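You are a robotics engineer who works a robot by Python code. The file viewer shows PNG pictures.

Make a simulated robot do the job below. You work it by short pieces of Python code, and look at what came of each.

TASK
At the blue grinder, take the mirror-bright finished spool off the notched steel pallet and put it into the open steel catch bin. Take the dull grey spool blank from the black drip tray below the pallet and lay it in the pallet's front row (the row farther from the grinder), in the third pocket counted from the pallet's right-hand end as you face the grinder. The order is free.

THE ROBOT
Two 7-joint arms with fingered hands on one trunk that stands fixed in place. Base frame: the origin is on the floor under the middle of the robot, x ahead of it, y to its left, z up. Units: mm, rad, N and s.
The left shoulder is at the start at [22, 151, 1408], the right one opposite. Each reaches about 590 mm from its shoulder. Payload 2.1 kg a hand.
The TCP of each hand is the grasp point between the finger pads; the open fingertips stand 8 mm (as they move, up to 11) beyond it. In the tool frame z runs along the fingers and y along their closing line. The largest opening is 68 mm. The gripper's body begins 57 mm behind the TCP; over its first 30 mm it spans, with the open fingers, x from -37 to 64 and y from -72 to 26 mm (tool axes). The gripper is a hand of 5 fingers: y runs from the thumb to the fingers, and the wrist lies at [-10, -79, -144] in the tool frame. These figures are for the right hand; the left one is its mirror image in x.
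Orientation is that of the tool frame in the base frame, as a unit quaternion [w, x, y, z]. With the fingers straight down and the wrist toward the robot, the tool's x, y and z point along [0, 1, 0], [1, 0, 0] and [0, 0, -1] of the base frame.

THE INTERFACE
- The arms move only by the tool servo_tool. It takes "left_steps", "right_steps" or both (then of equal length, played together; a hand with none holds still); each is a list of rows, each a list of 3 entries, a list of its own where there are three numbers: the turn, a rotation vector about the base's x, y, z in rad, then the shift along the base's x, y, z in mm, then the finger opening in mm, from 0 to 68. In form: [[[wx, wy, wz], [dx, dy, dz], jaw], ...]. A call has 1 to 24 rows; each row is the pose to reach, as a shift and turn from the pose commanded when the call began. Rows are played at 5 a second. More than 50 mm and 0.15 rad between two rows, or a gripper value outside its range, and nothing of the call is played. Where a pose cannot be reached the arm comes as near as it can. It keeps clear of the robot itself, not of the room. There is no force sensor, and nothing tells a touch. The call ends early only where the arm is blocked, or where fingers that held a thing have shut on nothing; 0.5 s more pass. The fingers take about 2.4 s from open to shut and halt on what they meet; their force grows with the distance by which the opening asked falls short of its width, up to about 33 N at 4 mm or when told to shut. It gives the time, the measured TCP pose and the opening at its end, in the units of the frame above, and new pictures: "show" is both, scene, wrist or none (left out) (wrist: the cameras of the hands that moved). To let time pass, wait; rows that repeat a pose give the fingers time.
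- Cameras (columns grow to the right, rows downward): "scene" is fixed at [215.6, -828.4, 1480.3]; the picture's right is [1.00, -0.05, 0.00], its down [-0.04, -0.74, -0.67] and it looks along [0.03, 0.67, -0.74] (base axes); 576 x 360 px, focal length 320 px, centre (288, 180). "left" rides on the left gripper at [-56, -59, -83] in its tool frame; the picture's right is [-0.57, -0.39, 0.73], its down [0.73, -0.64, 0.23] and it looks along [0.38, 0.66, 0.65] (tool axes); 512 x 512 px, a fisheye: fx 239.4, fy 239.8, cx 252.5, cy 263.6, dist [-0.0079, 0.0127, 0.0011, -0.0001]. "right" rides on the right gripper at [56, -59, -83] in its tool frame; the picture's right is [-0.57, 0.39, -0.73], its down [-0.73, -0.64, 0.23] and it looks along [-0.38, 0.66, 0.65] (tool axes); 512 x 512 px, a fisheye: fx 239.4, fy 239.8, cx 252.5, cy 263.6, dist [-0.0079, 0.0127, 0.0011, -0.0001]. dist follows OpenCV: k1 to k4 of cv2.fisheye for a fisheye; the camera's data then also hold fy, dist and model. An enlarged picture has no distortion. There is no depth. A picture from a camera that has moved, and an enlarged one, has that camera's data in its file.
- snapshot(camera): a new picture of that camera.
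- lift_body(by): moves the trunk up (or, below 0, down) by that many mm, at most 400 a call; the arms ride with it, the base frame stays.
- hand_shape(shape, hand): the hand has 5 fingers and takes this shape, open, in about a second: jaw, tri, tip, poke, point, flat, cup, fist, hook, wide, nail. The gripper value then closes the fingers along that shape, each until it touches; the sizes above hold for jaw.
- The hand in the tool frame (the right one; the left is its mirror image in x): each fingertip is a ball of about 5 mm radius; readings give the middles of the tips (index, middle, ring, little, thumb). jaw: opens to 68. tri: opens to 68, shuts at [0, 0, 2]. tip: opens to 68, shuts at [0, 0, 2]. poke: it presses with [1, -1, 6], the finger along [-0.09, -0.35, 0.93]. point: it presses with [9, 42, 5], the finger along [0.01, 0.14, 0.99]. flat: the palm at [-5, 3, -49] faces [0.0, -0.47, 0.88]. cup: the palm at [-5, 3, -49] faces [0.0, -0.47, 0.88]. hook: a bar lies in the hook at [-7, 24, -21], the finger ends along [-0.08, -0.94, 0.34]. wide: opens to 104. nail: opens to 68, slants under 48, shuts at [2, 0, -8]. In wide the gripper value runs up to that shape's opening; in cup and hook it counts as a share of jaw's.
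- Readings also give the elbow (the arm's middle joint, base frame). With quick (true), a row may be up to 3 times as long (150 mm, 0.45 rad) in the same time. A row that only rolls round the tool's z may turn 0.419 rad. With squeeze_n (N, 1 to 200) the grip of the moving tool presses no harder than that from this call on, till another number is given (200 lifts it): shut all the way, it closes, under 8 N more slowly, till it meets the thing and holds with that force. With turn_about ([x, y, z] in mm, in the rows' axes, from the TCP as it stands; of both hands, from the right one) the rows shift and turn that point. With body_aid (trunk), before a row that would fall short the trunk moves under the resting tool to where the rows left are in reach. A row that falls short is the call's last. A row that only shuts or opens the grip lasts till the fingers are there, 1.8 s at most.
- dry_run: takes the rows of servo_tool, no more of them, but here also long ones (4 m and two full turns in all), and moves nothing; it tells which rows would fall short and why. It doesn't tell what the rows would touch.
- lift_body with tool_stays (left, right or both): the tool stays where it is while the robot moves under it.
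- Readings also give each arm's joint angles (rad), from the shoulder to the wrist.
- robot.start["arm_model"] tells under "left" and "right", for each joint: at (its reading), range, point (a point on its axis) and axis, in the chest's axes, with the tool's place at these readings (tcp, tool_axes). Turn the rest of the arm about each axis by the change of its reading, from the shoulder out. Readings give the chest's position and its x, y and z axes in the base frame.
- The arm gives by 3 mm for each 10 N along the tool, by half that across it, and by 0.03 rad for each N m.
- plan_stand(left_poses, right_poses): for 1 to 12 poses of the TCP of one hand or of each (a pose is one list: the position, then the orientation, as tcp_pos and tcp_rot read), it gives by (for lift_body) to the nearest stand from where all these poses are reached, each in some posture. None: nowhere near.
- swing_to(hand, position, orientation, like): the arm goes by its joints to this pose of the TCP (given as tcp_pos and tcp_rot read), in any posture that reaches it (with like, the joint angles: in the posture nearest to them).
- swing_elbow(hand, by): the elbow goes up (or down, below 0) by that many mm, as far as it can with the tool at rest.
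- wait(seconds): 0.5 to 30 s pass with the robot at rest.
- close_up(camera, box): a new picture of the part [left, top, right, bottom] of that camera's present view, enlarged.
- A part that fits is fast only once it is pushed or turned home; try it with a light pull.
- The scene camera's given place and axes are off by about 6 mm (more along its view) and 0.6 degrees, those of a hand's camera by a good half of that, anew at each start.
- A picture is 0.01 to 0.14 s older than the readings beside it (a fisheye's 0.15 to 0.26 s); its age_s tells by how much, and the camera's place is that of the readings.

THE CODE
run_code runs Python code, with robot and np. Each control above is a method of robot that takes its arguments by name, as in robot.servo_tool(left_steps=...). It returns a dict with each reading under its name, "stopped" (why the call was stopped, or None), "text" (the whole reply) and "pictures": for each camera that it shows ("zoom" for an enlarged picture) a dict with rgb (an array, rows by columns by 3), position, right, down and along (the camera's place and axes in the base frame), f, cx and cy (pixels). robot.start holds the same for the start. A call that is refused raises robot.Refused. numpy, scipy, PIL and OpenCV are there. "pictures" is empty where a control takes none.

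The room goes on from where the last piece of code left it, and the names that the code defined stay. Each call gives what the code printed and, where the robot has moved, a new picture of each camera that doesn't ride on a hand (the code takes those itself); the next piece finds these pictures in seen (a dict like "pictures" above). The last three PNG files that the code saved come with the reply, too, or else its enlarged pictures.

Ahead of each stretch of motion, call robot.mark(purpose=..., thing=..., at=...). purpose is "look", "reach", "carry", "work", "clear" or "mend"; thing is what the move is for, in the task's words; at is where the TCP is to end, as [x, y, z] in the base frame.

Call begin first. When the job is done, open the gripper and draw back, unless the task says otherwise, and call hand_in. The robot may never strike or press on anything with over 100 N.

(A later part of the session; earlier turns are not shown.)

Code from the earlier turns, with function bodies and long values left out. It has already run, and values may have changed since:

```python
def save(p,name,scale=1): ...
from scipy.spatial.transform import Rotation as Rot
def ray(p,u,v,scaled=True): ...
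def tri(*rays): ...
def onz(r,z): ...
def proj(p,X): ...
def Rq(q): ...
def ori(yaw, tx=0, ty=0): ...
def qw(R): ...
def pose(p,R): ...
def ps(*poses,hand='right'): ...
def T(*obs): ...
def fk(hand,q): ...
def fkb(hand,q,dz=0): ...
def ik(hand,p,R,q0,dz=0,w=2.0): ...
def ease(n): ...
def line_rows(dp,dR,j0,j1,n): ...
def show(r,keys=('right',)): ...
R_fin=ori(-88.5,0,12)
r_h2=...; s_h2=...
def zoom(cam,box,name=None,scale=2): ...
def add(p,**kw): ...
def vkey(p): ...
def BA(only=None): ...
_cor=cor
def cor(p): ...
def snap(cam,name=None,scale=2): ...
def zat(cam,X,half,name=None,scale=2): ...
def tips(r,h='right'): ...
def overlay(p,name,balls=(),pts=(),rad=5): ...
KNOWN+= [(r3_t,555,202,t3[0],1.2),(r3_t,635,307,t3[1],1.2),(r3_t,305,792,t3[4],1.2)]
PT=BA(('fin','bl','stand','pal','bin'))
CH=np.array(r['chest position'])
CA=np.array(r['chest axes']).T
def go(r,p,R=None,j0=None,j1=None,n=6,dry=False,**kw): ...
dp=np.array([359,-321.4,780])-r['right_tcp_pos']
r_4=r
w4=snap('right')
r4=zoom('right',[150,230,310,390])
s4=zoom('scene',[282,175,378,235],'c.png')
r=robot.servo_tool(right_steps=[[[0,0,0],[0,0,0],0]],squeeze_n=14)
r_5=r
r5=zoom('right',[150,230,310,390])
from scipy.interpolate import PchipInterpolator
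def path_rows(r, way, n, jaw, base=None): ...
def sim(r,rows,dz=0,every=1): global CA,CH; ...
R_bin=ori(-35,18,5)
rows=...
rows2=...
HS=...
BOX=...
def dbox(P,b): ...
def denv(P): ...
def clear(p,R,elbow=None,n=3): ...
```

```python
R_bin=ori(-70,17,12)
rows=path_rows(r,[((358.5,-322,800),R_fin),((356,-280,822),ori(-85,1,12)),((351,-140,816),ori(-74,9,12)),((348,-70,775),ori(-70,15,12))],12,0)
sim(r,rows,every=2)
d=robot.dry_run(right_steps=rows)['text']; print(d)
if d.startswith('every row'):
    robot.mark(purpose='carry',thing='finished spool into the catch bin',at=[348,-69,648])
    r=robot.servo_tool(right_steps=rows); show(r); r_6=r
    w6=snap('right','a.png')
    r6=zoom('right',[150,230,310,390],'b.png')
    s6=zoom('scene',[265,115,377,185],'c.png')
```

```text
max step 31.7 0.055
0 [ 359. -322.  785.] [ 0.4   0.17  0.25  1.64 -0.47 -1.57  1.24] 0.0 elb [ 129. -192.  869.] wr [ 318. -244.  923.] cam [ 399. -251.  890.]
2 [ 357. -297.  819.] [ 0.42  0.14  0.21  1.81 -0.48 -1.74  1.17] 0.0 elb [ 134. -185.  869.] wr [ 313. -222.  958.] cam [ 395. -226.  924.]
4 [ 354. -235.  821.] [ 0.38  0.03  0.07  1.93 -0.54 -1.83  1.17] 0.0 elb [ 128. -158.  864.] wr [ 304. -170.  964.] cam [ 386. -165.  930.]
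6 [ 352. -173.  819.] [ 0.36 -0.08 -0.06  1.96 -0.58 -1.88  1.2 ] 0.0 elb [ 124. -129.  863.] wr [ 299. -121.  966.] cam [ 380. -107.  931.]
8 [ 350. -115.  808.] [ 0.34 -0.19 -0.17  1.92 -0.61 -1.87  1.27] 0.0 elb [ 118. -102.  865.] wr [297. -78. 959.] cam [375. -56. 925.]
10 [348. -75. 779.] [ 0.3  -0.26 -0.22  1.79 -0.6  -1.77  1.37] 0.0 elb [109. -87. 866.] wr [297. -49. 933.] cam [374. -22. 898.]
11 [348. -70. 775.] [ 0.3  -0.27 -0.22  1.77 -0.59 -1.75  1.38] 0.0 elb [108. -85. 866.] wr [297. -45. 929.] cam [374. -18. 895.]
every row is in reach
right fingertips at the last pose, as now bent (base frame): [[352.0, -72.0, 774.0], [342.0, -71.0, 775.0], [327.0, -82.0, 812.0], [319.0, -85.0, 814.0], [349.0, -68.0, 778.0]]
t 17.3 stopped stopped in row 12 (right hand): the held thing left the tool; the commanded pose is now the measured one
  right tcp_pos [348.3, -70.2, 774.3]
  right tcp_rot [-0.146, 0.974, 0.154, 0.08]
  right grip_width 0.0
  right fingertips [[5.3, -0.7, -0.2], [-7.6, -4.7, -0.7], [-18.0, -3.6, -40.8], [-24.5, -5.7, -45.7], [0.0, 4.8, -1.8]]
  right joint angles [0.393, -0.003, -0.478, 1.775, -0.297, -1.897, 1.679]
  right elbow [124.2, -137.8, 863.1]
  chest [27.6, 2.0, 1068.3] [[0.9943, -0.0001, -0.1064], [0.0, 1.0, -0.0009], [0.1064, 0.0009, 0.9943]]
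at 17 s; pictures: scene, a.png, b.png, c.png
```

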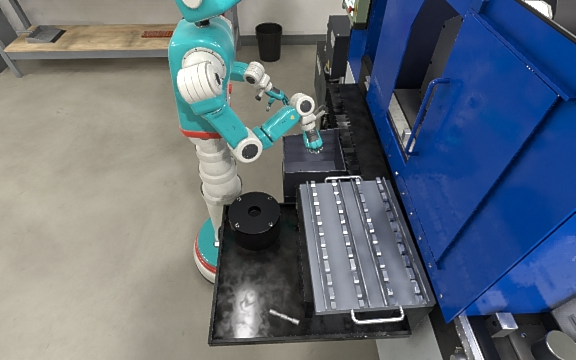

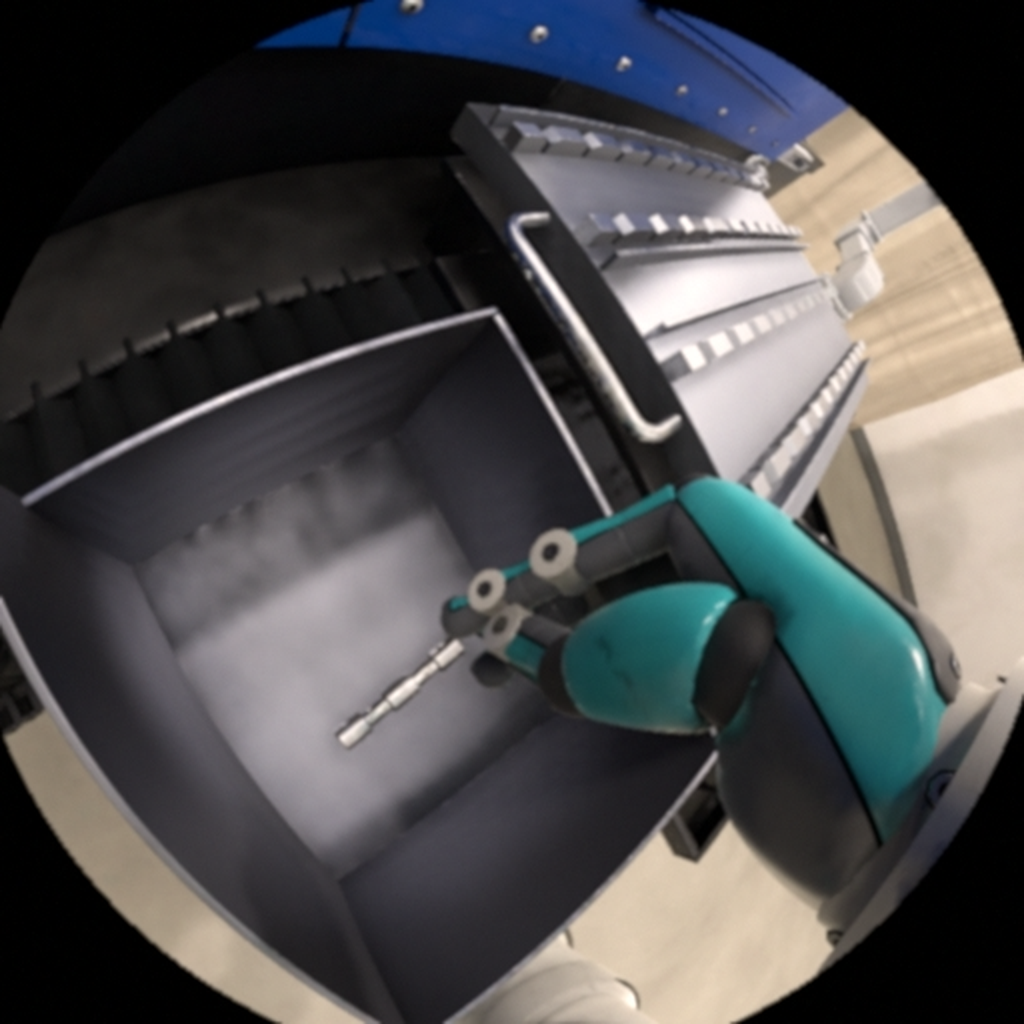

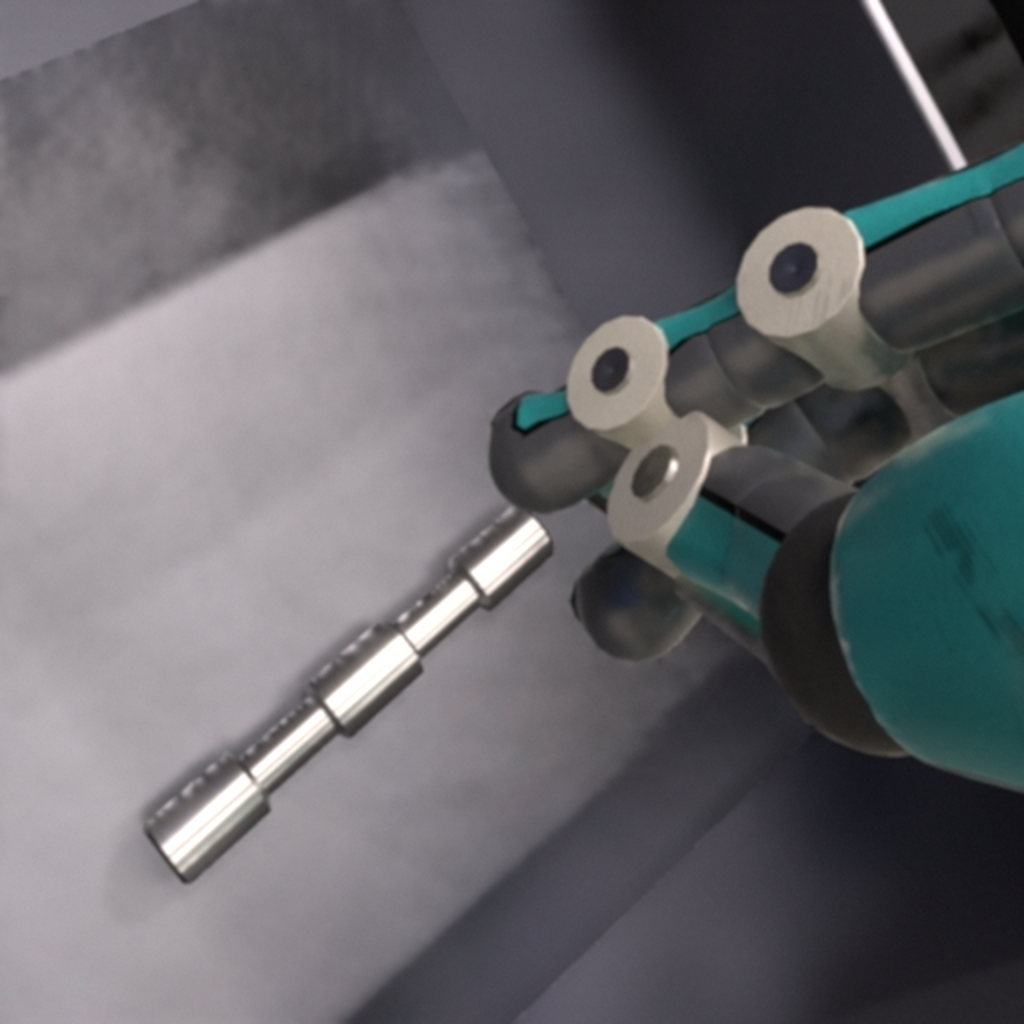

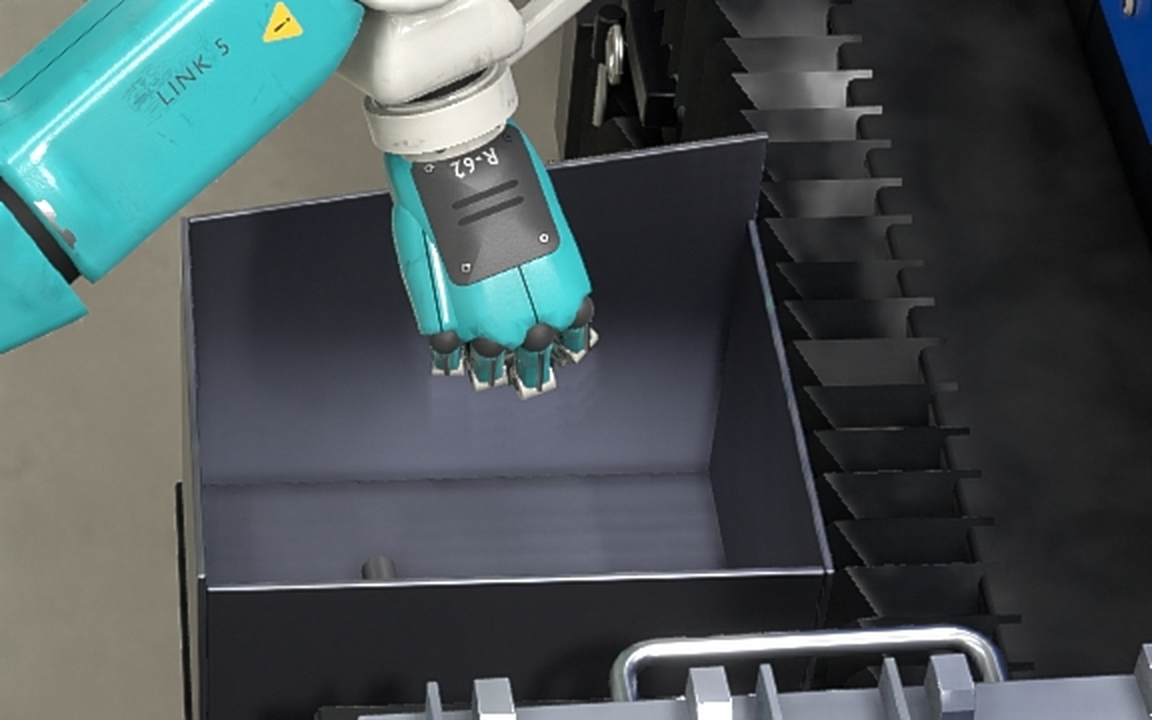

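```python
PT=BA(('fin','bl'))
overlay(r6,'a.png',tips(r_6)[[0,1,4]])
def intool(p,r,u,v,x=0):
    o,d=ray(_cor(p),u,v); Rt=Rq(r['right_tcp_rot']); o=Rt.inv().apply(o-r['right_tcp_pos']); d=Rt.inv().apply(d)
    return (o+d*(x-o[0])/d[0]).round(1)
print('open: thumb',intool(r4,r_4,460,738,0),'IP',intool(r4,r_4,497,780,6),'index',intool(r4,r_4,652,276,4.9),'DIP',intool(r4,r_4,713,181,11),'PIP',intool(r4,r_4,868,106,12),'spool',intool(r4,r_4,586,504,0))
print('shut: thumb',intool(r5,r_5,537,590,1),'IP',intool(r5,r_5,574,610,7),'index',intool(r5,r_5,610,400,2.5),'DIP',intool(r5,r_5,667,295,9),'PIP',intool(r5,r_5,827,194,11),'spool',intool(r5,r_5,612,495,0))
print('empty: index',intool(r6,r_6,545,455,5.3),'middle',intool(r6,r_6,636,600,-7.6),'thumb IP',intool(r6,r_6,655,473,6),'DIP',intool(r6,r_6,611,370,11),'PIP',intool(r6,r_6,793,268,12))
print(r_5['text']); print(r5['age_s'], r5['position'], r4['position'])
print('spool in bin',onz(ray(cor(r6),365,680),642),onz(ray(cor(r6),165,855),642),onz(ray(cor(r6),535,527),642))
```

```text
scene [-2.7 -1.5 -5.4] [ 3.4 -0.   5.8]
left [-2.4 -1.9  1.6] [-0.1 -0.9  7.7]
right [ 2.1  3.5 -0.5] [-0.6 -1.7  3.5]
cost 61.9 known res [1.1 0.8 1.3 0. ]
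fin_mid [ 358.9 -321.   778. ] [0.3 0.6 0.9 0.1 0.1 0.1]
fin_near [ 319.3 -321.9  779. ] [0.9 0.5 0.3 0.2]
fin_far [ 398.4 -319.8  778.1] [0.9 0.2 0.3 0.3 0.1 0.2]
bl_mid [ 224.6 -536.5  628.1] [0.2 0.3 0.2]
bl_near [ 188.4 -520.4  628.4] [0.2 0.3 0.5 0.2]
bl_far [ 261.  -552.7  628.2] [0. 0.]
pocket3 [ 330.1 -487.2  774.8] [ 392.1 -485.2  775.2] [ 361.1 -486.2  775. ] 1.8
ball at [557. 451.]
ball at [632. 588.]
ball at [634. 440.]
open: thumb [  0.  -24.2  -0.5] IP [  6.  -30.2 -14.7] index [ 4.9 20.1  0.4] DIP [ 11.   23.  -10.2] PIP [ 12.   25.3 -26.5] spool [ 0.  -2.9 -0.6]
shut: thumb [  1.  -12.1  -1.5] IP [  7.  -18.8 -15. ] index [2.5 6.6 0.1] DIP [ 9.  10.6 -9.6] PIP [ 11.   15.6 -25.4] spool [ 0.  -2.2 -3.2]
empty: index [ 5.3 -0.9  1.1] middle [-7.6 -5.9 -1.9] thumb IP [  6.   -5.4 -14.4] DIP [ 11.    1.1 -10.2] PIP [ 12.    7.  -26.2]
time_s: 14.4
left_tcp_pos: [229.0, 175.5, 755.1]
left_tcp_rot: [-0.001, 0.707, 0.707, -0.001]
left_grip_width: 67.6
left_shape: jaw
left_fingertips: [[-4.4, 38.5, 1.9], [7.2, 38.9, 2.6], [17.9, 38.9, 0.1], [28.3, 37.2, -11.8], [0.2, -39.6, 0.8]]
left_joint angles: [-0.487, 0.571, -0.08, 2.403, 0.112, -1.117, 0.517]
left_elbow: [-38.0, 265.0, 900.2]
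right_tcp_pos: [358.8, -322.5, 777.9]
right_tcp_rot: [0.001, 0.995, 0.016, 0.101]
right_grip_width: 6.3
right_shape: tri
right_fingertips: [[2.1, 4.0, 1.0], [-7.4, 0.6, -0.4], [-16.4, -4.5, -40.2], [-23.9, -5.5, -43.6], [1.4, -1.7, -0.9]]
right_joint angles: [0.382, 0.166, 0.246, 1.642, -0.475, -1.56, 1.253]
right_elbow: [125.7, -194.2, 866.7]
right joints allow a turn about the tool's z of: [1.745, -3.316]
trunk travel left (down, up): [-307.0, 596.0]
chest position: [26.1, 0.3, 1068.0]
chest axes: [[0.9943, 0.0001, -0.1067], [-0.0001, 1.0, -0.0002], [0.1067, 0.0002, 0.9943]]
0.184 [ 394.7 -261.2  870.5] [ 394.8 -261.5  870.2]
spool in bin [311.7 -69.1 642. ] [308.6 -30.2 642. ] [ 315.4 -109.   642. ]
at 17 s; pictures: a.png
```

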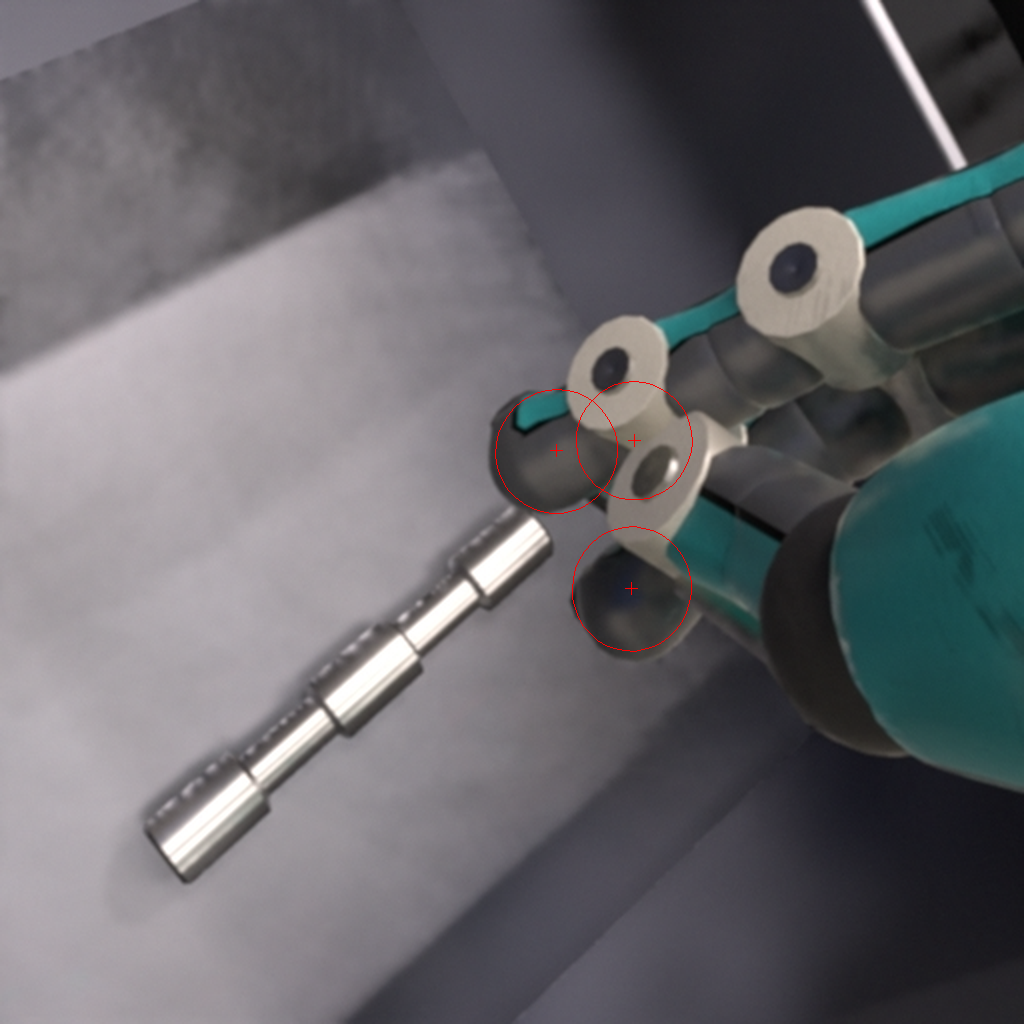

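```python
robot.mark(purpose='reach',thing='spool blank',at=[224.6,-536.5,631])
r=robot.hand_shape(shape='tip',hand='right'); show(r); r_7=r
r7=zoom('right',[150,230,310,410]); overlay(r7,'a.png',tips(r)[[0,4]])
R_bl=ori(-108,0,30)
rows=path_rows(r,[((342,-100,812),ori(-74,12,16)),((315,-220,822),ori(-85,5,24)),((250,-420,812),ori(-101,0,30)),((205,-525,770),R_bl)],15,(68,28))
sim(r,rows,every=2)
for w,d,j in rows: print(clear(np.array(r['right_tcp_pos'])+d,Rot.from_rotvec(w)*Rq(r['right_tcp_rot']),n=1),denv(np.array(r['right_tcp_pos'])+d))
print(robot.dry_run(right_steps=rows)['text'])
```

```text
t 18.2 stopped None
  right tcp_pos [348.3, -70.3, 774.5]
  right tcp_rot [-0.146, 0.974, 0.154, 0.08]
  right grip_width 57.1
  right fingertips [[2.1, 37.4, 1.3], [-6.3, -2.6, -31.5], [-16.4, -4.6, -37.6], [-23.8, -5.0, -41.3], [-1.4, -37.0, 1.3]]
  right joint angles [0.393, -0.003, -0.476, 1.777, -0.297, -1.897, 1.679]
  right elbow [124.2, -137.8, 863.1]
  chest [27.6, 2.0, 1068.3] [[0.9943, -0.0001, -0.1063], [0.0, 1.0, -0.0009], [0.1063, 0.0009, 0.9943]]
ball at [703. 162.]
ball at [391. 806.]
max step 43.3 0.099
0 [347. -75. 783.] [ 0.39  0.02 -0.46  1.82 -0.29 -1.91  1.67] 0.0 elb [ 128. -139.  863.] wr [295. -48. 936.] cam [373. -22. 902.]
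2 [ 338. -118.  815.] [ 0.31  0.05 -0.35  2.06 -0.41 -1.99  1.59] 0.0 elb [ 114. -149.  858.] wr [274. -79. 962.] cam [357. -63. 935.]
4 [ 320. -200.  822.] [ 0.15  0.21 -0.15  2.24 -0.37 -1.9   1.6 ] 0.0 elb [  79. -190.  854.] wr [ 247. -142.  958.] cam [ 334. -139.  939.]
6 [ 299. -278.  821.] [-0.02  0.32  0.14  2.27 -0.26 -1.74  1.61] 0.0 elb [  44. -219.  860.] wr [ 226. -205.  950.] cam [ 313. -214.  937.]
8 [ 273. -355.  817.] [-0.16  0.38  0.42  2.19 -0.12 -1.54  1.6 ] 0.0 elb [  16. -238.  869.] wr [ 204. -270.  940.] cam [ 291. -289.  931.]
10 [ 246. -430.  811.] [-0.22  0.45  0.65  1.99  0.01 -1.35  1.56] 0.0 elb [   3. -255.  881.] wr [ 183. -336.  930.] cam [ 268. -363.  924.]
12 [ 218. -498.  785.] [-0.23  0.53  0.77  1.65  0.09 -1.1   1.52] 0.0 elb [   4. -272.  892.] wr [ 162. -399.  904.] cam [ 244. -433.  897.]
14 [ 205. -525.  770.] [-0.21  0.58  0.79  1.46  0.13 -0.98  1.49] 0.0 elb [   9. -281.  897.] wr [ 153. -425.  890.] cam [ 234. -461.  883.]
[(39, 'pip_m', 'bin-y')] (np.float64(71.75545473700484), 'bin-y')
[(53, 'pip_r', 'bin-y')] (np.float64(70.60564634365664), 'bin-y')
[(57, 'pip_r', 'bin-y')] (np.float64(62.13875931552952), 'bin-y')
[(46, 'pip_r', 'racks')] (np.float64(61.50303817268393), 'handle')
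[(43, 'pip_r', 'racks')] (np.float64(42.96893748315818), 'racks')
[(47, 'pip_r', 'racks')] (np.float64(42.902367466126506), 'racks')
[(53, 'pip_r', 'racks')] (np.float64(43.64932700604492), 'racks')
[(55, 'th1', 'racks')] (np.float64(47.00063706611968), 'racks')
[(59, 'th1', 'racks')] (np.float64(53.04498751146602), 'racks')
[(64, 'th1', 'pallet')] (np.float64(57.695328805474524), 'pallet')
[(66, 'th1', 'pallet')] (np.float64(62.03407012373423), 'pallet')
[(67, 'th1', 'pallet')] (np.float64(65.60797200017338), 'pallet')
[(69, 'th1', 'pallet')] (np.float64(68.57890777951819), 'stand')
[(69, 'th1', 'stand')] (np.float64(70.83383211679242), 'stand')
[(70, 'th1', 'stand')] (np.float64(72.2357252334328), 'stand')
every row is in reach
right fingertips at the last pose, as now bent (base frame): [[194.0, -563.0, 771.0], [186.0, -517.0, 795.0], [175.0, -510.0, 794.0], [167.0, -507.0, 794.0], [217.0, -488.0, 770.0]]
at 19 s; pictures: scene, a.png
```

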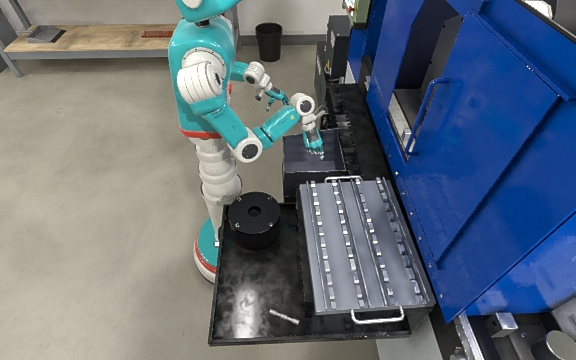

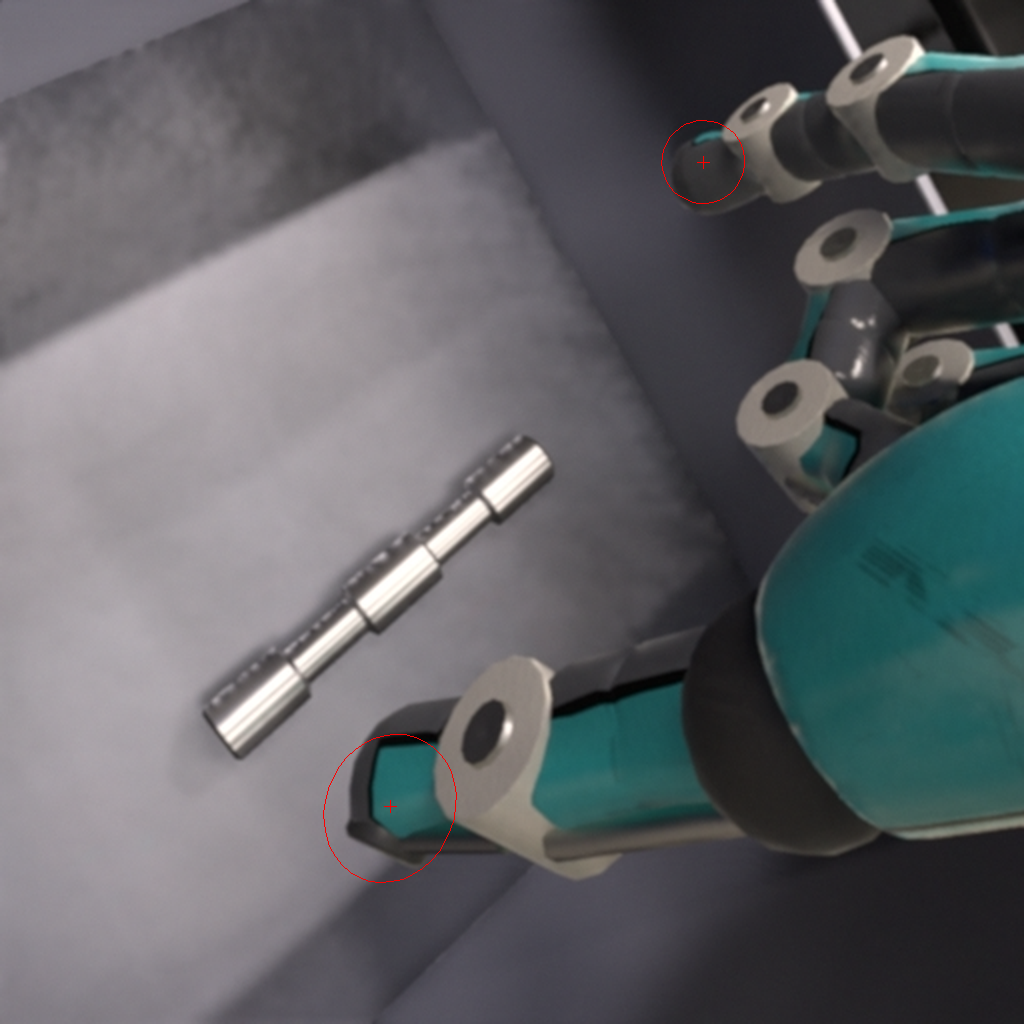

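```python
r=robot.servo_tool(right_steps=rows); show(r); r_8=r
w8=snap('right'); overlay(w8,'a.png',tips(r)[[0,4]],[PT[k] for k in ('bl_mid','bl_near','bl_far','stand_c','pal_c')])
r8=zat('right',PT['bl_mid'],60,'b.png')
s8=zat('scene',np.array(r['right_tcp_pos'])+[0,20,40],45); overlay(s8,'c.png',tips(r))
```

```text
t 23.0 stopped None
  right tcp_pos [204.2, -524.5, 771.9]
  right tcp_rot [0.04, 0.954, -0.152, 0.257]
  right grip_width 30.1
  right fingertips [[-0.1, 18.5, 1.9], [-5.9, -1.7, -31.2], [-16.4, -4.6, -37.6], [-24.7, -4.9, -40.9], [0.0, -20.1, 2.1]]
  right joint angles [-0.25, 0.583, 0.775, 1.51, 0.129, -1.004, 1.543]
  right elbow [0.1, -285.5, 901.4]
  chest [25.4, -1.5, 1068.1] [[0.9945, 0.0001, -0.1052], [0.0, 1.0, 0.0009], [0.1052, -0.0009, 0.9945]]
ball at [501. 570.]
ball at [430. 695.]
ball at [572. 558.]
ball at [517. 432.]
ball at [478. 410.]
ball at [449. 403.]
ball at [613. 431.]
at 23 s; pictures: scene, a.png, b.png, c.png
```

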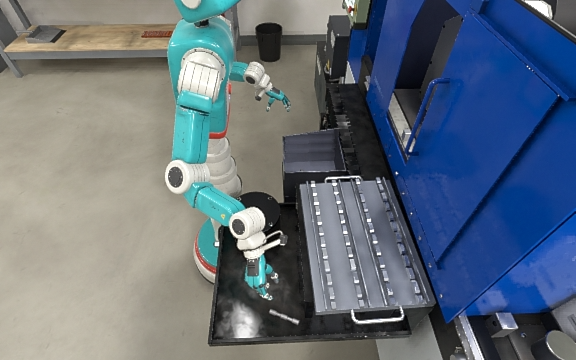

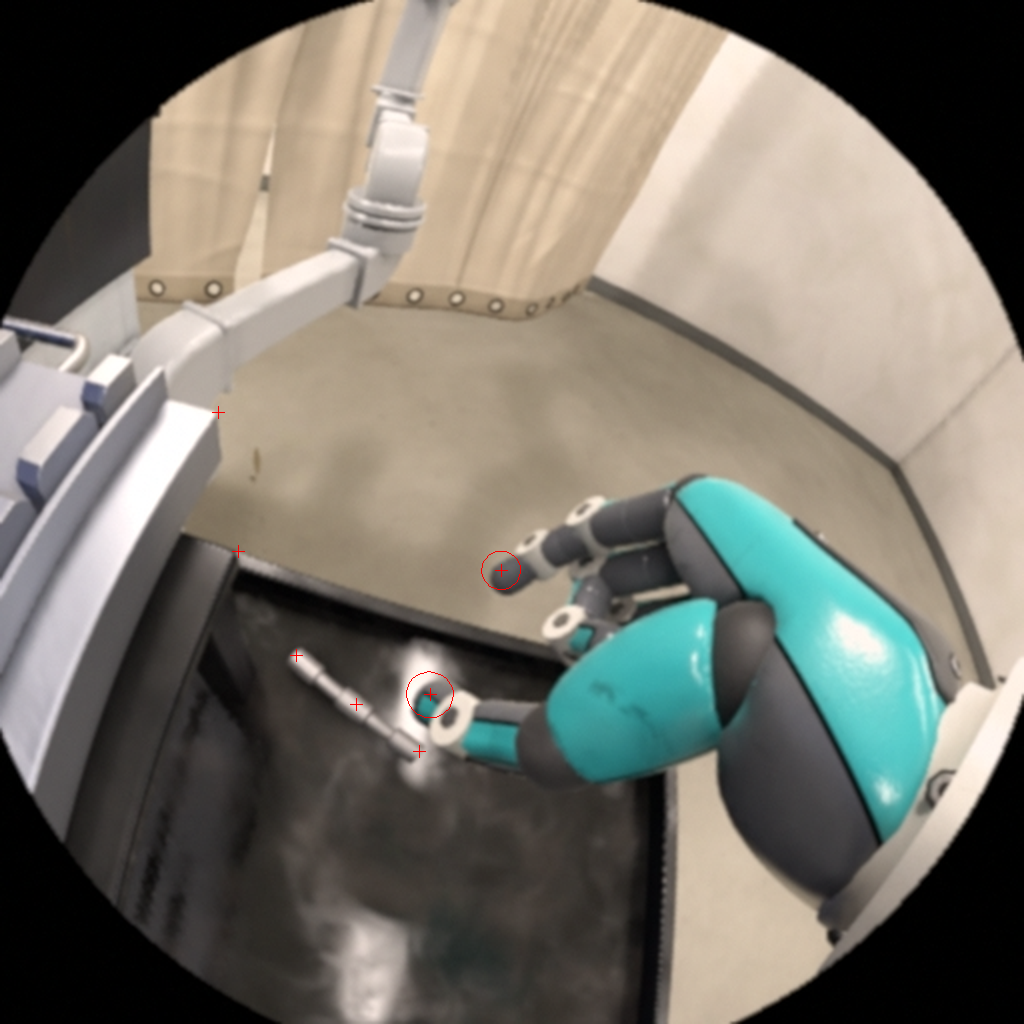

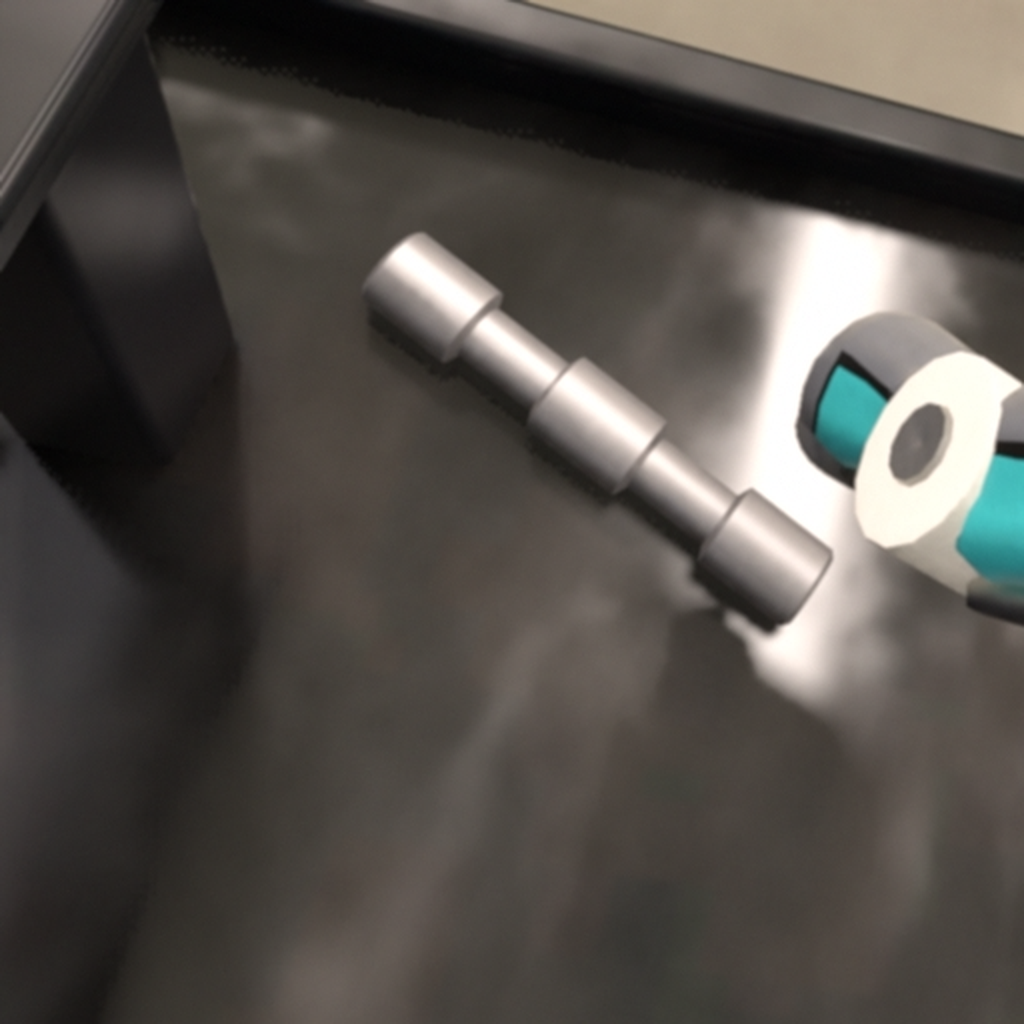

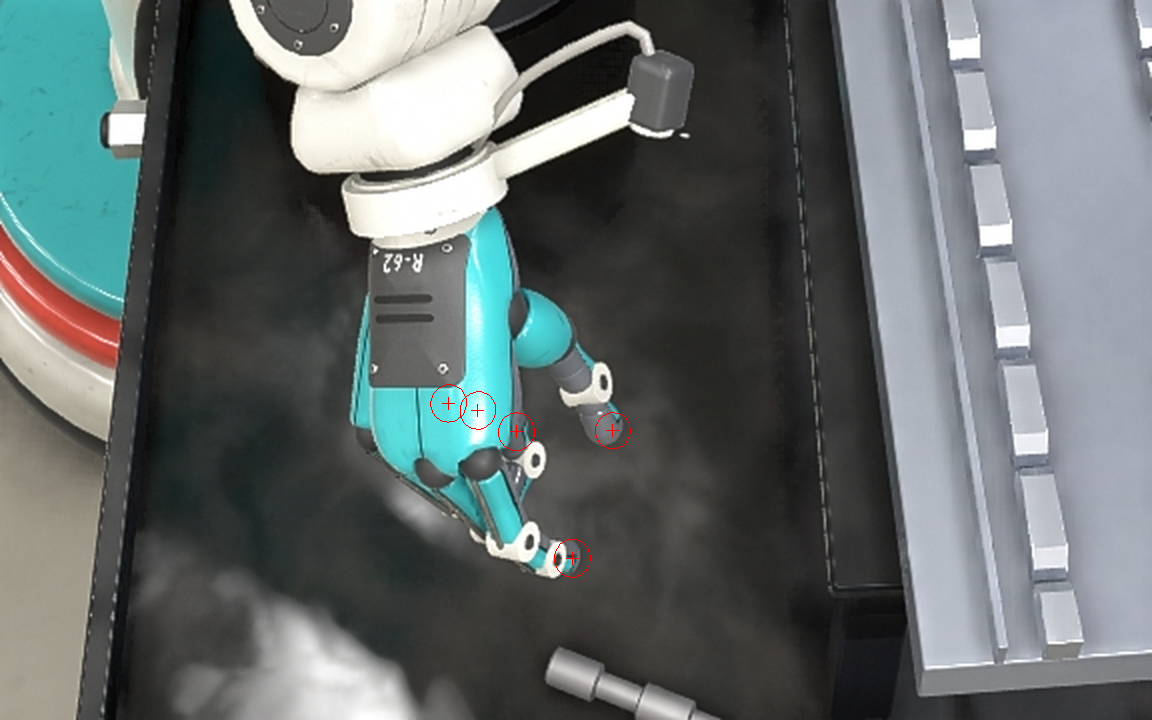

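```python
add(r8,bl_mid=(597,426),bl_far=(392,266),bl_near=(806,592))
add(w8,pal_c=(216,413),stand_c=(238,553))
t8=tips(r_8); KNOWN.append((s8,607,428,t8[4],1.2))
PT=BA(('fin','bl','stand','pal'))
print('camera max x',onz(ray(cor(s8),694,70),887)-r_8['right_tcp_pos'], onz(ray(cor(s8),688,125),872)-r_8['right_tcp_pos'])
def tray_(p,r,u,v):
    o,d=ray(_cor(p),u,v); Rt=Rq(r['right_tcp_rot']); return Rt.inv().apply(o-r['right_tcp_pos']),Rt.inv().apply(d)
print('ring PIP side',tri(tray_(r4,r_4,984,430),tray_(s4,r_4,514,465),tray_(s_h2,r_h2,499,628)))
print('mid PIP side',intool(r7,r_7,838,245,-1),'mid DIP side',tri(tray_(w8,r_8,561,621),tray_(s8,r_8,536,460)))
for y in (6,10,14):
    o,d=tray_(s4,r_4,437,440); print('little PIP',(o+d*(y-o[1])/d[1]).round(1))
ax=PT['bl_far']-PT['bl_near']; print('heading',np.degrees(np.arctan2(ax[1],ax[0])),np.linalg.norm(ax))
o,d1=ray(cor(r8),625,388); o,d2=ray(cor(r8),570,462); print('dia',np.arccos(d1@d2)*np.linalg.norm(PT['bl_mid']-o))
s8b=zat('scene',np.array(r['right_tcp_pos'])+[-10,0,10],26,'c.png')
```

```text
scene [-1.5 -1.3 -6.3] [3.6 1.  7. ]
left [-2.4 -2.5  1.5] [ 0.1 -1.1  7.9]
right [ 3.5  3.5 -0.4] [-0.8 -1.6  3.8]
cost 66.8 known res [0.9 0.7 1.2 0.2 1.5]
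fin_mid [ 359.3 -320.9  778.1] [0.3 0.6 0.9 0.1 0.1 0.1]
fin_near [ 319.7 -321.7  779. ] [0.9 0.5 0.3 0.2]
fin_far [ 398.6 -319.6  778.4] [1.  0.2 0.3 0.3 0.1 0.2]
bl_mid [ 225.4 -536.   628.4] [0.2 0.2 0.2 0.1]
bl_near [ 189.4 -519.7  628.9] [0.6 0.1 0.7 0.2 0.4]
bl_far [ 261.5 -552.2  628.3] [0.2 0.2 0.2]
pal_-x+y [ 284.3 -204.   762.2] [0.2 0.3 0.4]
stand_c [ 273.8 -541.7  739.1] [0.2 0.5 0.2]
pal_c [ 295.4 -573.1  761.8] [0.3 0.2 0.2 0.1]
pocket3 [ 330.5 -486.9  774.9] [ 392.4 -484.9  775.3] [ 361.5 -485.9  775.1] 1.8
camera max x [ 33.   65.7 115.1] [ 31.1  58.  100.1]
ring PIP side (array([-15.6,  15.9, -23.6]), [0.7, 1.1, 1.6])
mid PIP side [ -1.   19.9 -21.5] mid DIP side (array([ -3.5,   1.2, -21.5]), [0.0, 0.0])
little PIP [-30.9   6.  -25.8]
little PIP [-30.7  10.  -31.3]
little PIP [-30.5  14.  -36.9]
heading -24.27936445607071 79.03246784540926
dia 12.12876181656943
at 23 s; pictures: c.png
```

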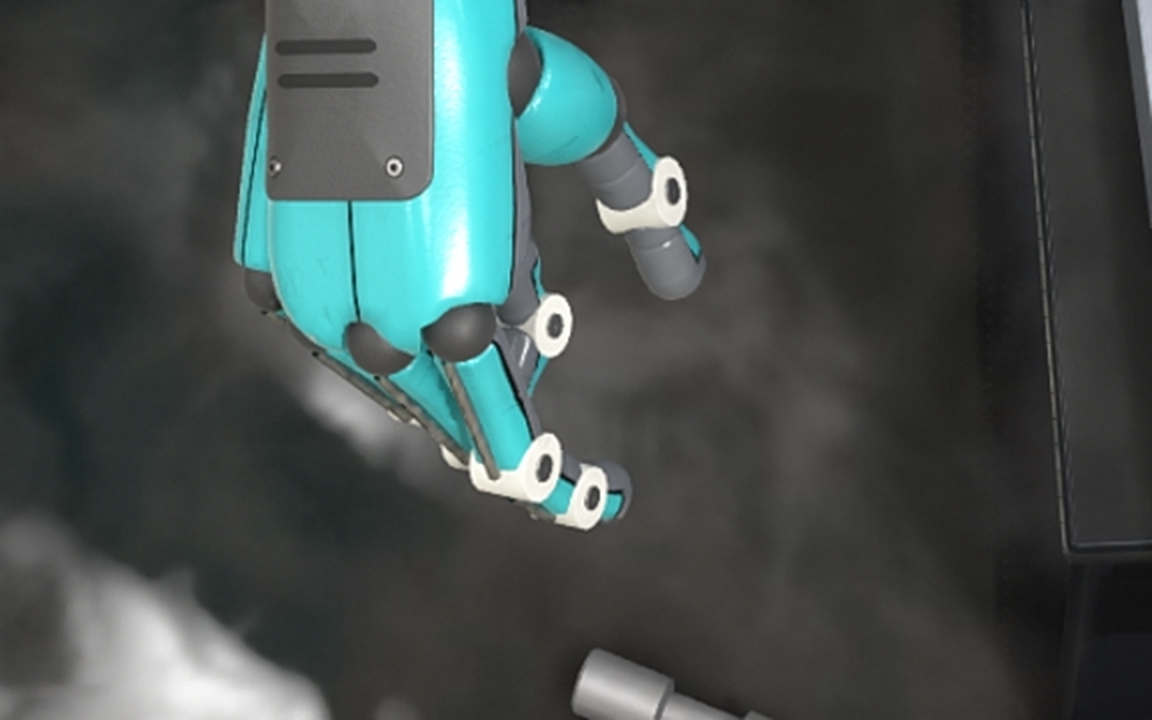

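```python
R_bl=ori(-111,0,29)
G=PT['bl_mid']-R_bl.apply([0,-0.6,2])+[0,0,-0.6]; print(G)
robot.mark(purpose='reach',thing='spool blank',at=G.round(1).tolist())
r=robot.lift_body(by=-65); show(r,('right','left'))
rows=path_rows(r,[(G+[-3,2,30],R_bl),(G+[0,0,7],R_bl)],6,(28,24))
for w in rows: w[2]=24
sim(r,rows)
d=robot.dry_run(right_steps=rows+[[rows[-1][0],(np.array(rows[-1][1])+[0,0,-10]).tolist(),24]])['text']; print(d)
q,e=ik('right',G,R_bl,r['right_joint angles']); elb=fkb('right',q)[2][3]; cl=clear(G,R_bl,elb,6); print(elb,cl)
if d.startswith('every row') and r['stopped'] is None and all(c[0]>15 for c in cl if c[1].startswith('fore')):
    r=robot.servo_tool(right_steps=rows); show(r); r_9=r
    r9=zoom('right',[150,230,310,390]); overlay(r9,'a.png',tips(r)[[0,4]],[PT[k] for k in ('bl_mid','bl_near','bl_far')])
    s9=zoom('scene',[240,270,336,330],'b.png')
    w9=snap('right','c.png')
```

```text
[ 224.2445275  -536.1714783   629.55908797]
t 24.4 stopped None
  right tcp_pos [203.9, -524.9, 708.6]
  right tcp_rot [0.039, 0.954, -0.152, 0.255]
  right grip_width 30.1
  right fingertips [[-0.1, 18.5, 1.9], [-5.9, -1.7, -31.2], [-16.4, -4.6, -37.6], [-24.7, -4.9, -40.9], [0.0, -20.1, 2.1]]
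  right joint angles [0.079, 0.361, 1.063, 1.529, 0.01, -1.035, 1.075]
  right elbow [52.9, -247.2, 803.0]
  left tcp_pos [228.6, 175.4, 690.5]
  left tcp_rot [-0.002, 0.707, 0.707, 0.0]
  left grip_width 67.6
  left fingertips [[-4.4, 38.5, 1.9], [7.2, 38.9, 2.6], [17.9, 38.9, 0.1], [28.3, 37.2, -11.8], [0.2, -39.6, 0.8]]
  left joint angles [-0.503, 0.452, -0.01, 2.428, 0.124, -1.115, 0.382]
  left elbow [-47.6, 244.1, 828.7]
  chest [32.3, -0.2, 1002.5] [[0.9898, 0.0001, -0.1424], [0.0, 1.0, 0.0008], [0.1424, -0.0008, 0.9898]]
max step 20.7 0.021
0 [ 206. -526.  705.] [ 0.1   0.38  1.05  1.48 -0.01 -1.02  1.09] 0.0 elb [  55. -250.  805.] wr [ 155. -426.  825.] cam [ 236. -462.  818.]
1 [ 211. -529.  693.] [ 0.14  0.39  1.03  1.39 -0.06 -0.97  1.12] 0.0 elb [  63. -251.  806.] wr [ 163. -428.  813.] cam [ 243. -466.  806.]
2 [ 218. -532.  674.] [ 0.19  0.4   1.01  1.25 -0.13 -0.87  1.16] 0.0 elb [  74. -253.  809.] wr [ 172. -430.  795.] cam [ 251. -470.  786.]
3 [ 222. -535.  654.] [ 0.24  0.42  1.    1.1  -0.18 -0.76  1.2 ] 0.0 elb [  82. -257.  812.] wr [ 177. -433.  775.] cam [ 256. -473.  767.]
4 [ 224. -536.  641.] [ 0.26  0.44  0.99  0.99 -0.21 -0.68  1.23] 0.0 elb [  87. -261.  815.] wr [ 179. -434.  762.] cam [ 258. -474.  754.]
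5 [ 224. -536.  637.] [ 0.27  0.45  0.99  0.95 -0.22 -0.66  1.24] 0.0 elb [  89. -262.  816.] wr [ 179. -434.  758.] cam [ 258. -474.  749.]
every row is in reach
right fingertips at the last pose, as now bent (base frame): [[219.0, -554.0, 622.0], [207.0, -527.0, 648.0], [196.0, -520.0, 648.0], [189.0, -517.0, 648.0], [233.0, -518.0, 622.0]]
[  91.72138096 -263.64673356  818.0069769 ] [(0, 'cam2', 'stand'), (4, 'cam1', 'stand'), (13, 'cable', 'stand'), (17, 'pip_m', 'rim-y'), (22, 'pip_i', 'rim-y'), (23, 'fore0.6', 'drum')]
t 26.1 stopped None
  right tcp_pos [224.8, -535.3, 632.7]
  right tcp_rot [0.045, 0.952, -0.175, 0.248]
  right grip_width 23.5
  right fingertips [[-0.1, 17.0, 2.5], [-5.9, -1.7, -31.2], [-17.2, -4.4, -35.9], [-23.9, -5.1, -40.1], [0.0, -16.5, 1.6]]
  right joint angles [0.262, 0.429, 1.0, 0.976, -0.211, -0.653, 1.222]
  right elbow [89.7, -261.1, 811.6]
  chest [32.6, -0.3, 1002.5] [[0.9898, 0.0001, -0.1427], [0.0, 1.0, 0.0009], [0.1427, -0.0009, 0.9898]]
ball at [658. 360.]
ball at [492. 677.]
at 26 s; pictures: scene, a.png, b.png, c.png
```

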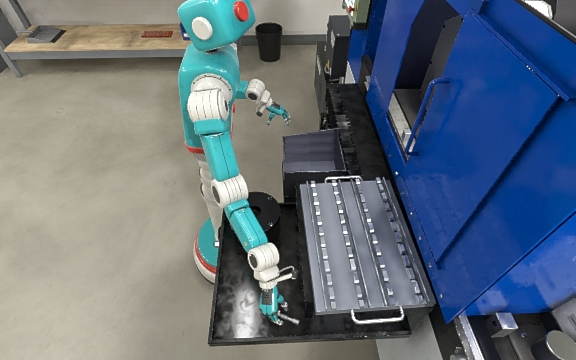

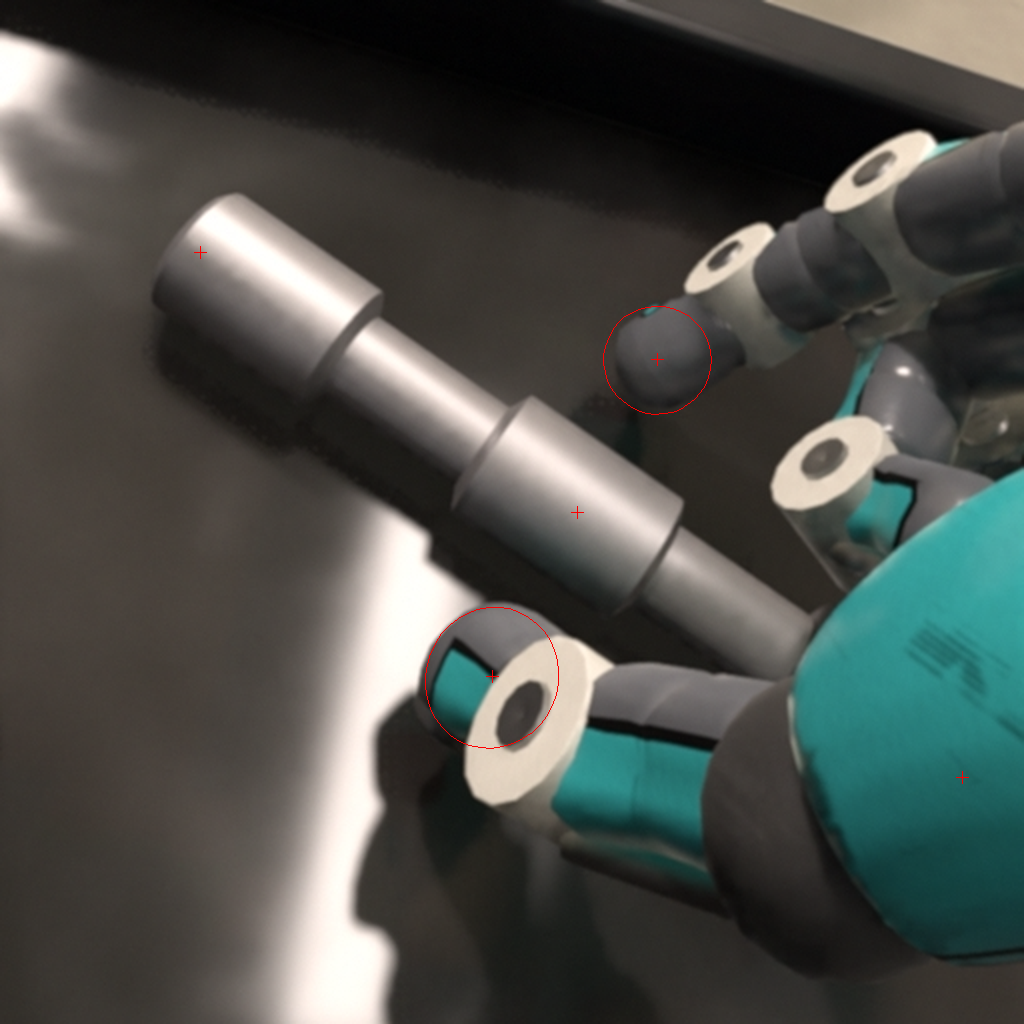

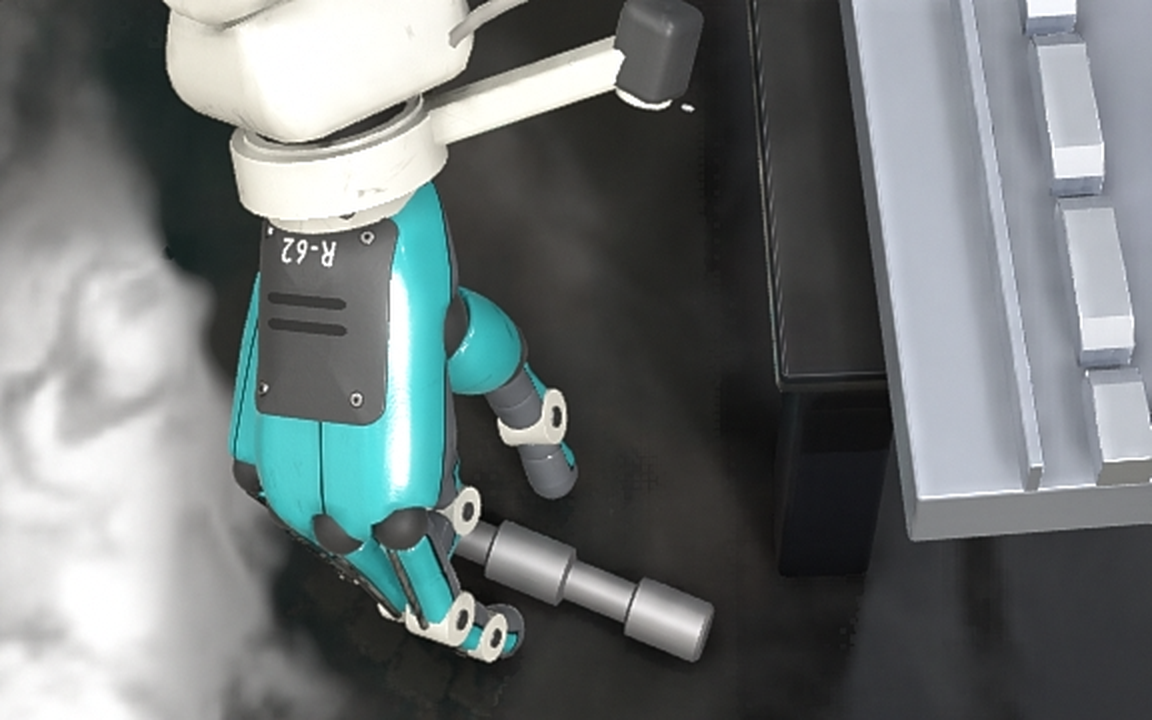

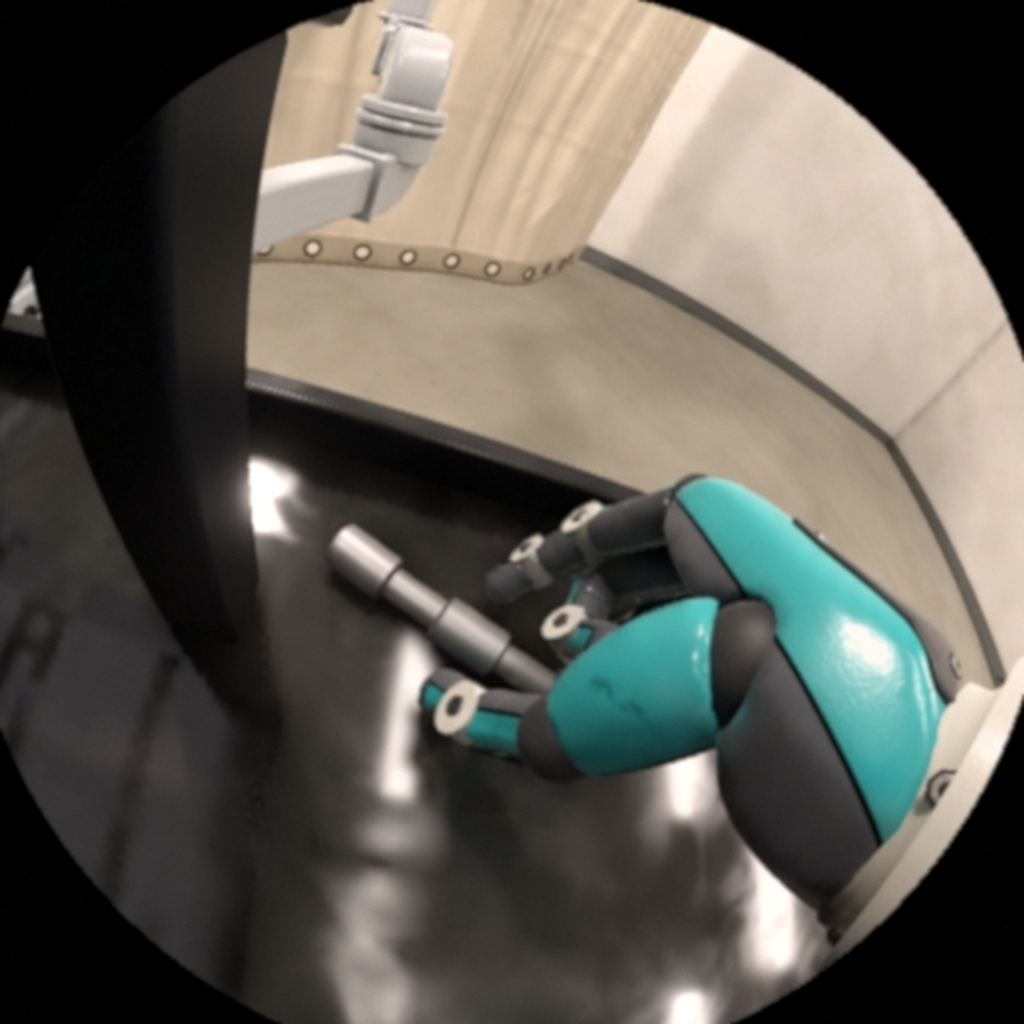

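```python
add(r9,bl_mid=(568,505),bl_far=(196,246))
t9=tips(r_9); KNOWN+=[(r9,488,672,t9[4],1.2),(r9,664,358,t9[0],1.2),(s9,552,476,t9[4],1.2),(s9,503,625,t9[0],1.2)]
PT=BA(('bl','stand'))
th=T((r9,488,672),(s9,552,476)); ix=T((r9,664,358),(s9,503,625)); bm=T((r9,568,505),(s9,530,563)); bf=T((r9,196,246),(s9,705,632))
print(th,ix,bm,bf); print(t9[[4,0]].round(1))
a=np.array([np.cos(np.radians(-24.3)),np.sin(np.radians(-24.3)),0]); b=np.cross([0,0,1],a)
for n,x in [('thumb',th[0]),('index',ix[0]),('thumb read',t9[4]),('index read',t9[0])]:
    d=x-bm[0]; print(n,round(d@a,1),round(d@b,1),round(d[2],1))
print('mid DIP',T((r9,824,459),(s9,468,511)))
```

```text
scene [-2.7 -1.3 -7.6] [3.6 0.5 6.1]
left [-3.  -2.4  0.9] [ 0.2 -1.   7.8]
right [ 4.6  3.1 -0.9] [-0.9 -1.5  4. ]
cost 68.6 known res [1.1 0.6 1.1 0.3 0.9 0.6 0.5 0.4 1.3]
bl_mid [ 225.8 -536.7  627.5] [0.2 0.2 0.3 0.1 0.1]
bl_near [ 189.7 -520.3  628.2] [0.6 0.1 0.7 0.2 0.4]
bl_far [ 261.9 -552.8  627.7] [0.3 0.3 0.1 0. ]
stand_c [ 274.2 -542.2  738.6] [0.2 0.5 0.2]
pocket3 [ 330.9 -487.2  774.5] [ 392.9 -485.2  774.9] [ 361.9 -486.2  774.7] 1.9
(array([ 231.3, -520.1,  631.3]), [0.3, 0.3]) (array([ 219.5, -550.8,  631.9]), [0.1, 0.1]) (array([ 225.7, -536.8,  627.3]), [0.1, 0.1]) (array([ 262. , -552.7,  627.9]), [0.2, 0.2])
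[[ 231.4 -520.2  631.3]
 [ 219.8 -551.6  630.4]]
thumb -1.8 17.5 4.0
index 0.1 -15.3 4.6
thumb read -1.7 17.5 4.0
index read 0.7 -15.9 3.1
mid DIP (array([ 212.9, -533.6,  650.7]), [0.1, 0.1])
at 26 s; pictures: none, as the robot has not moved
```

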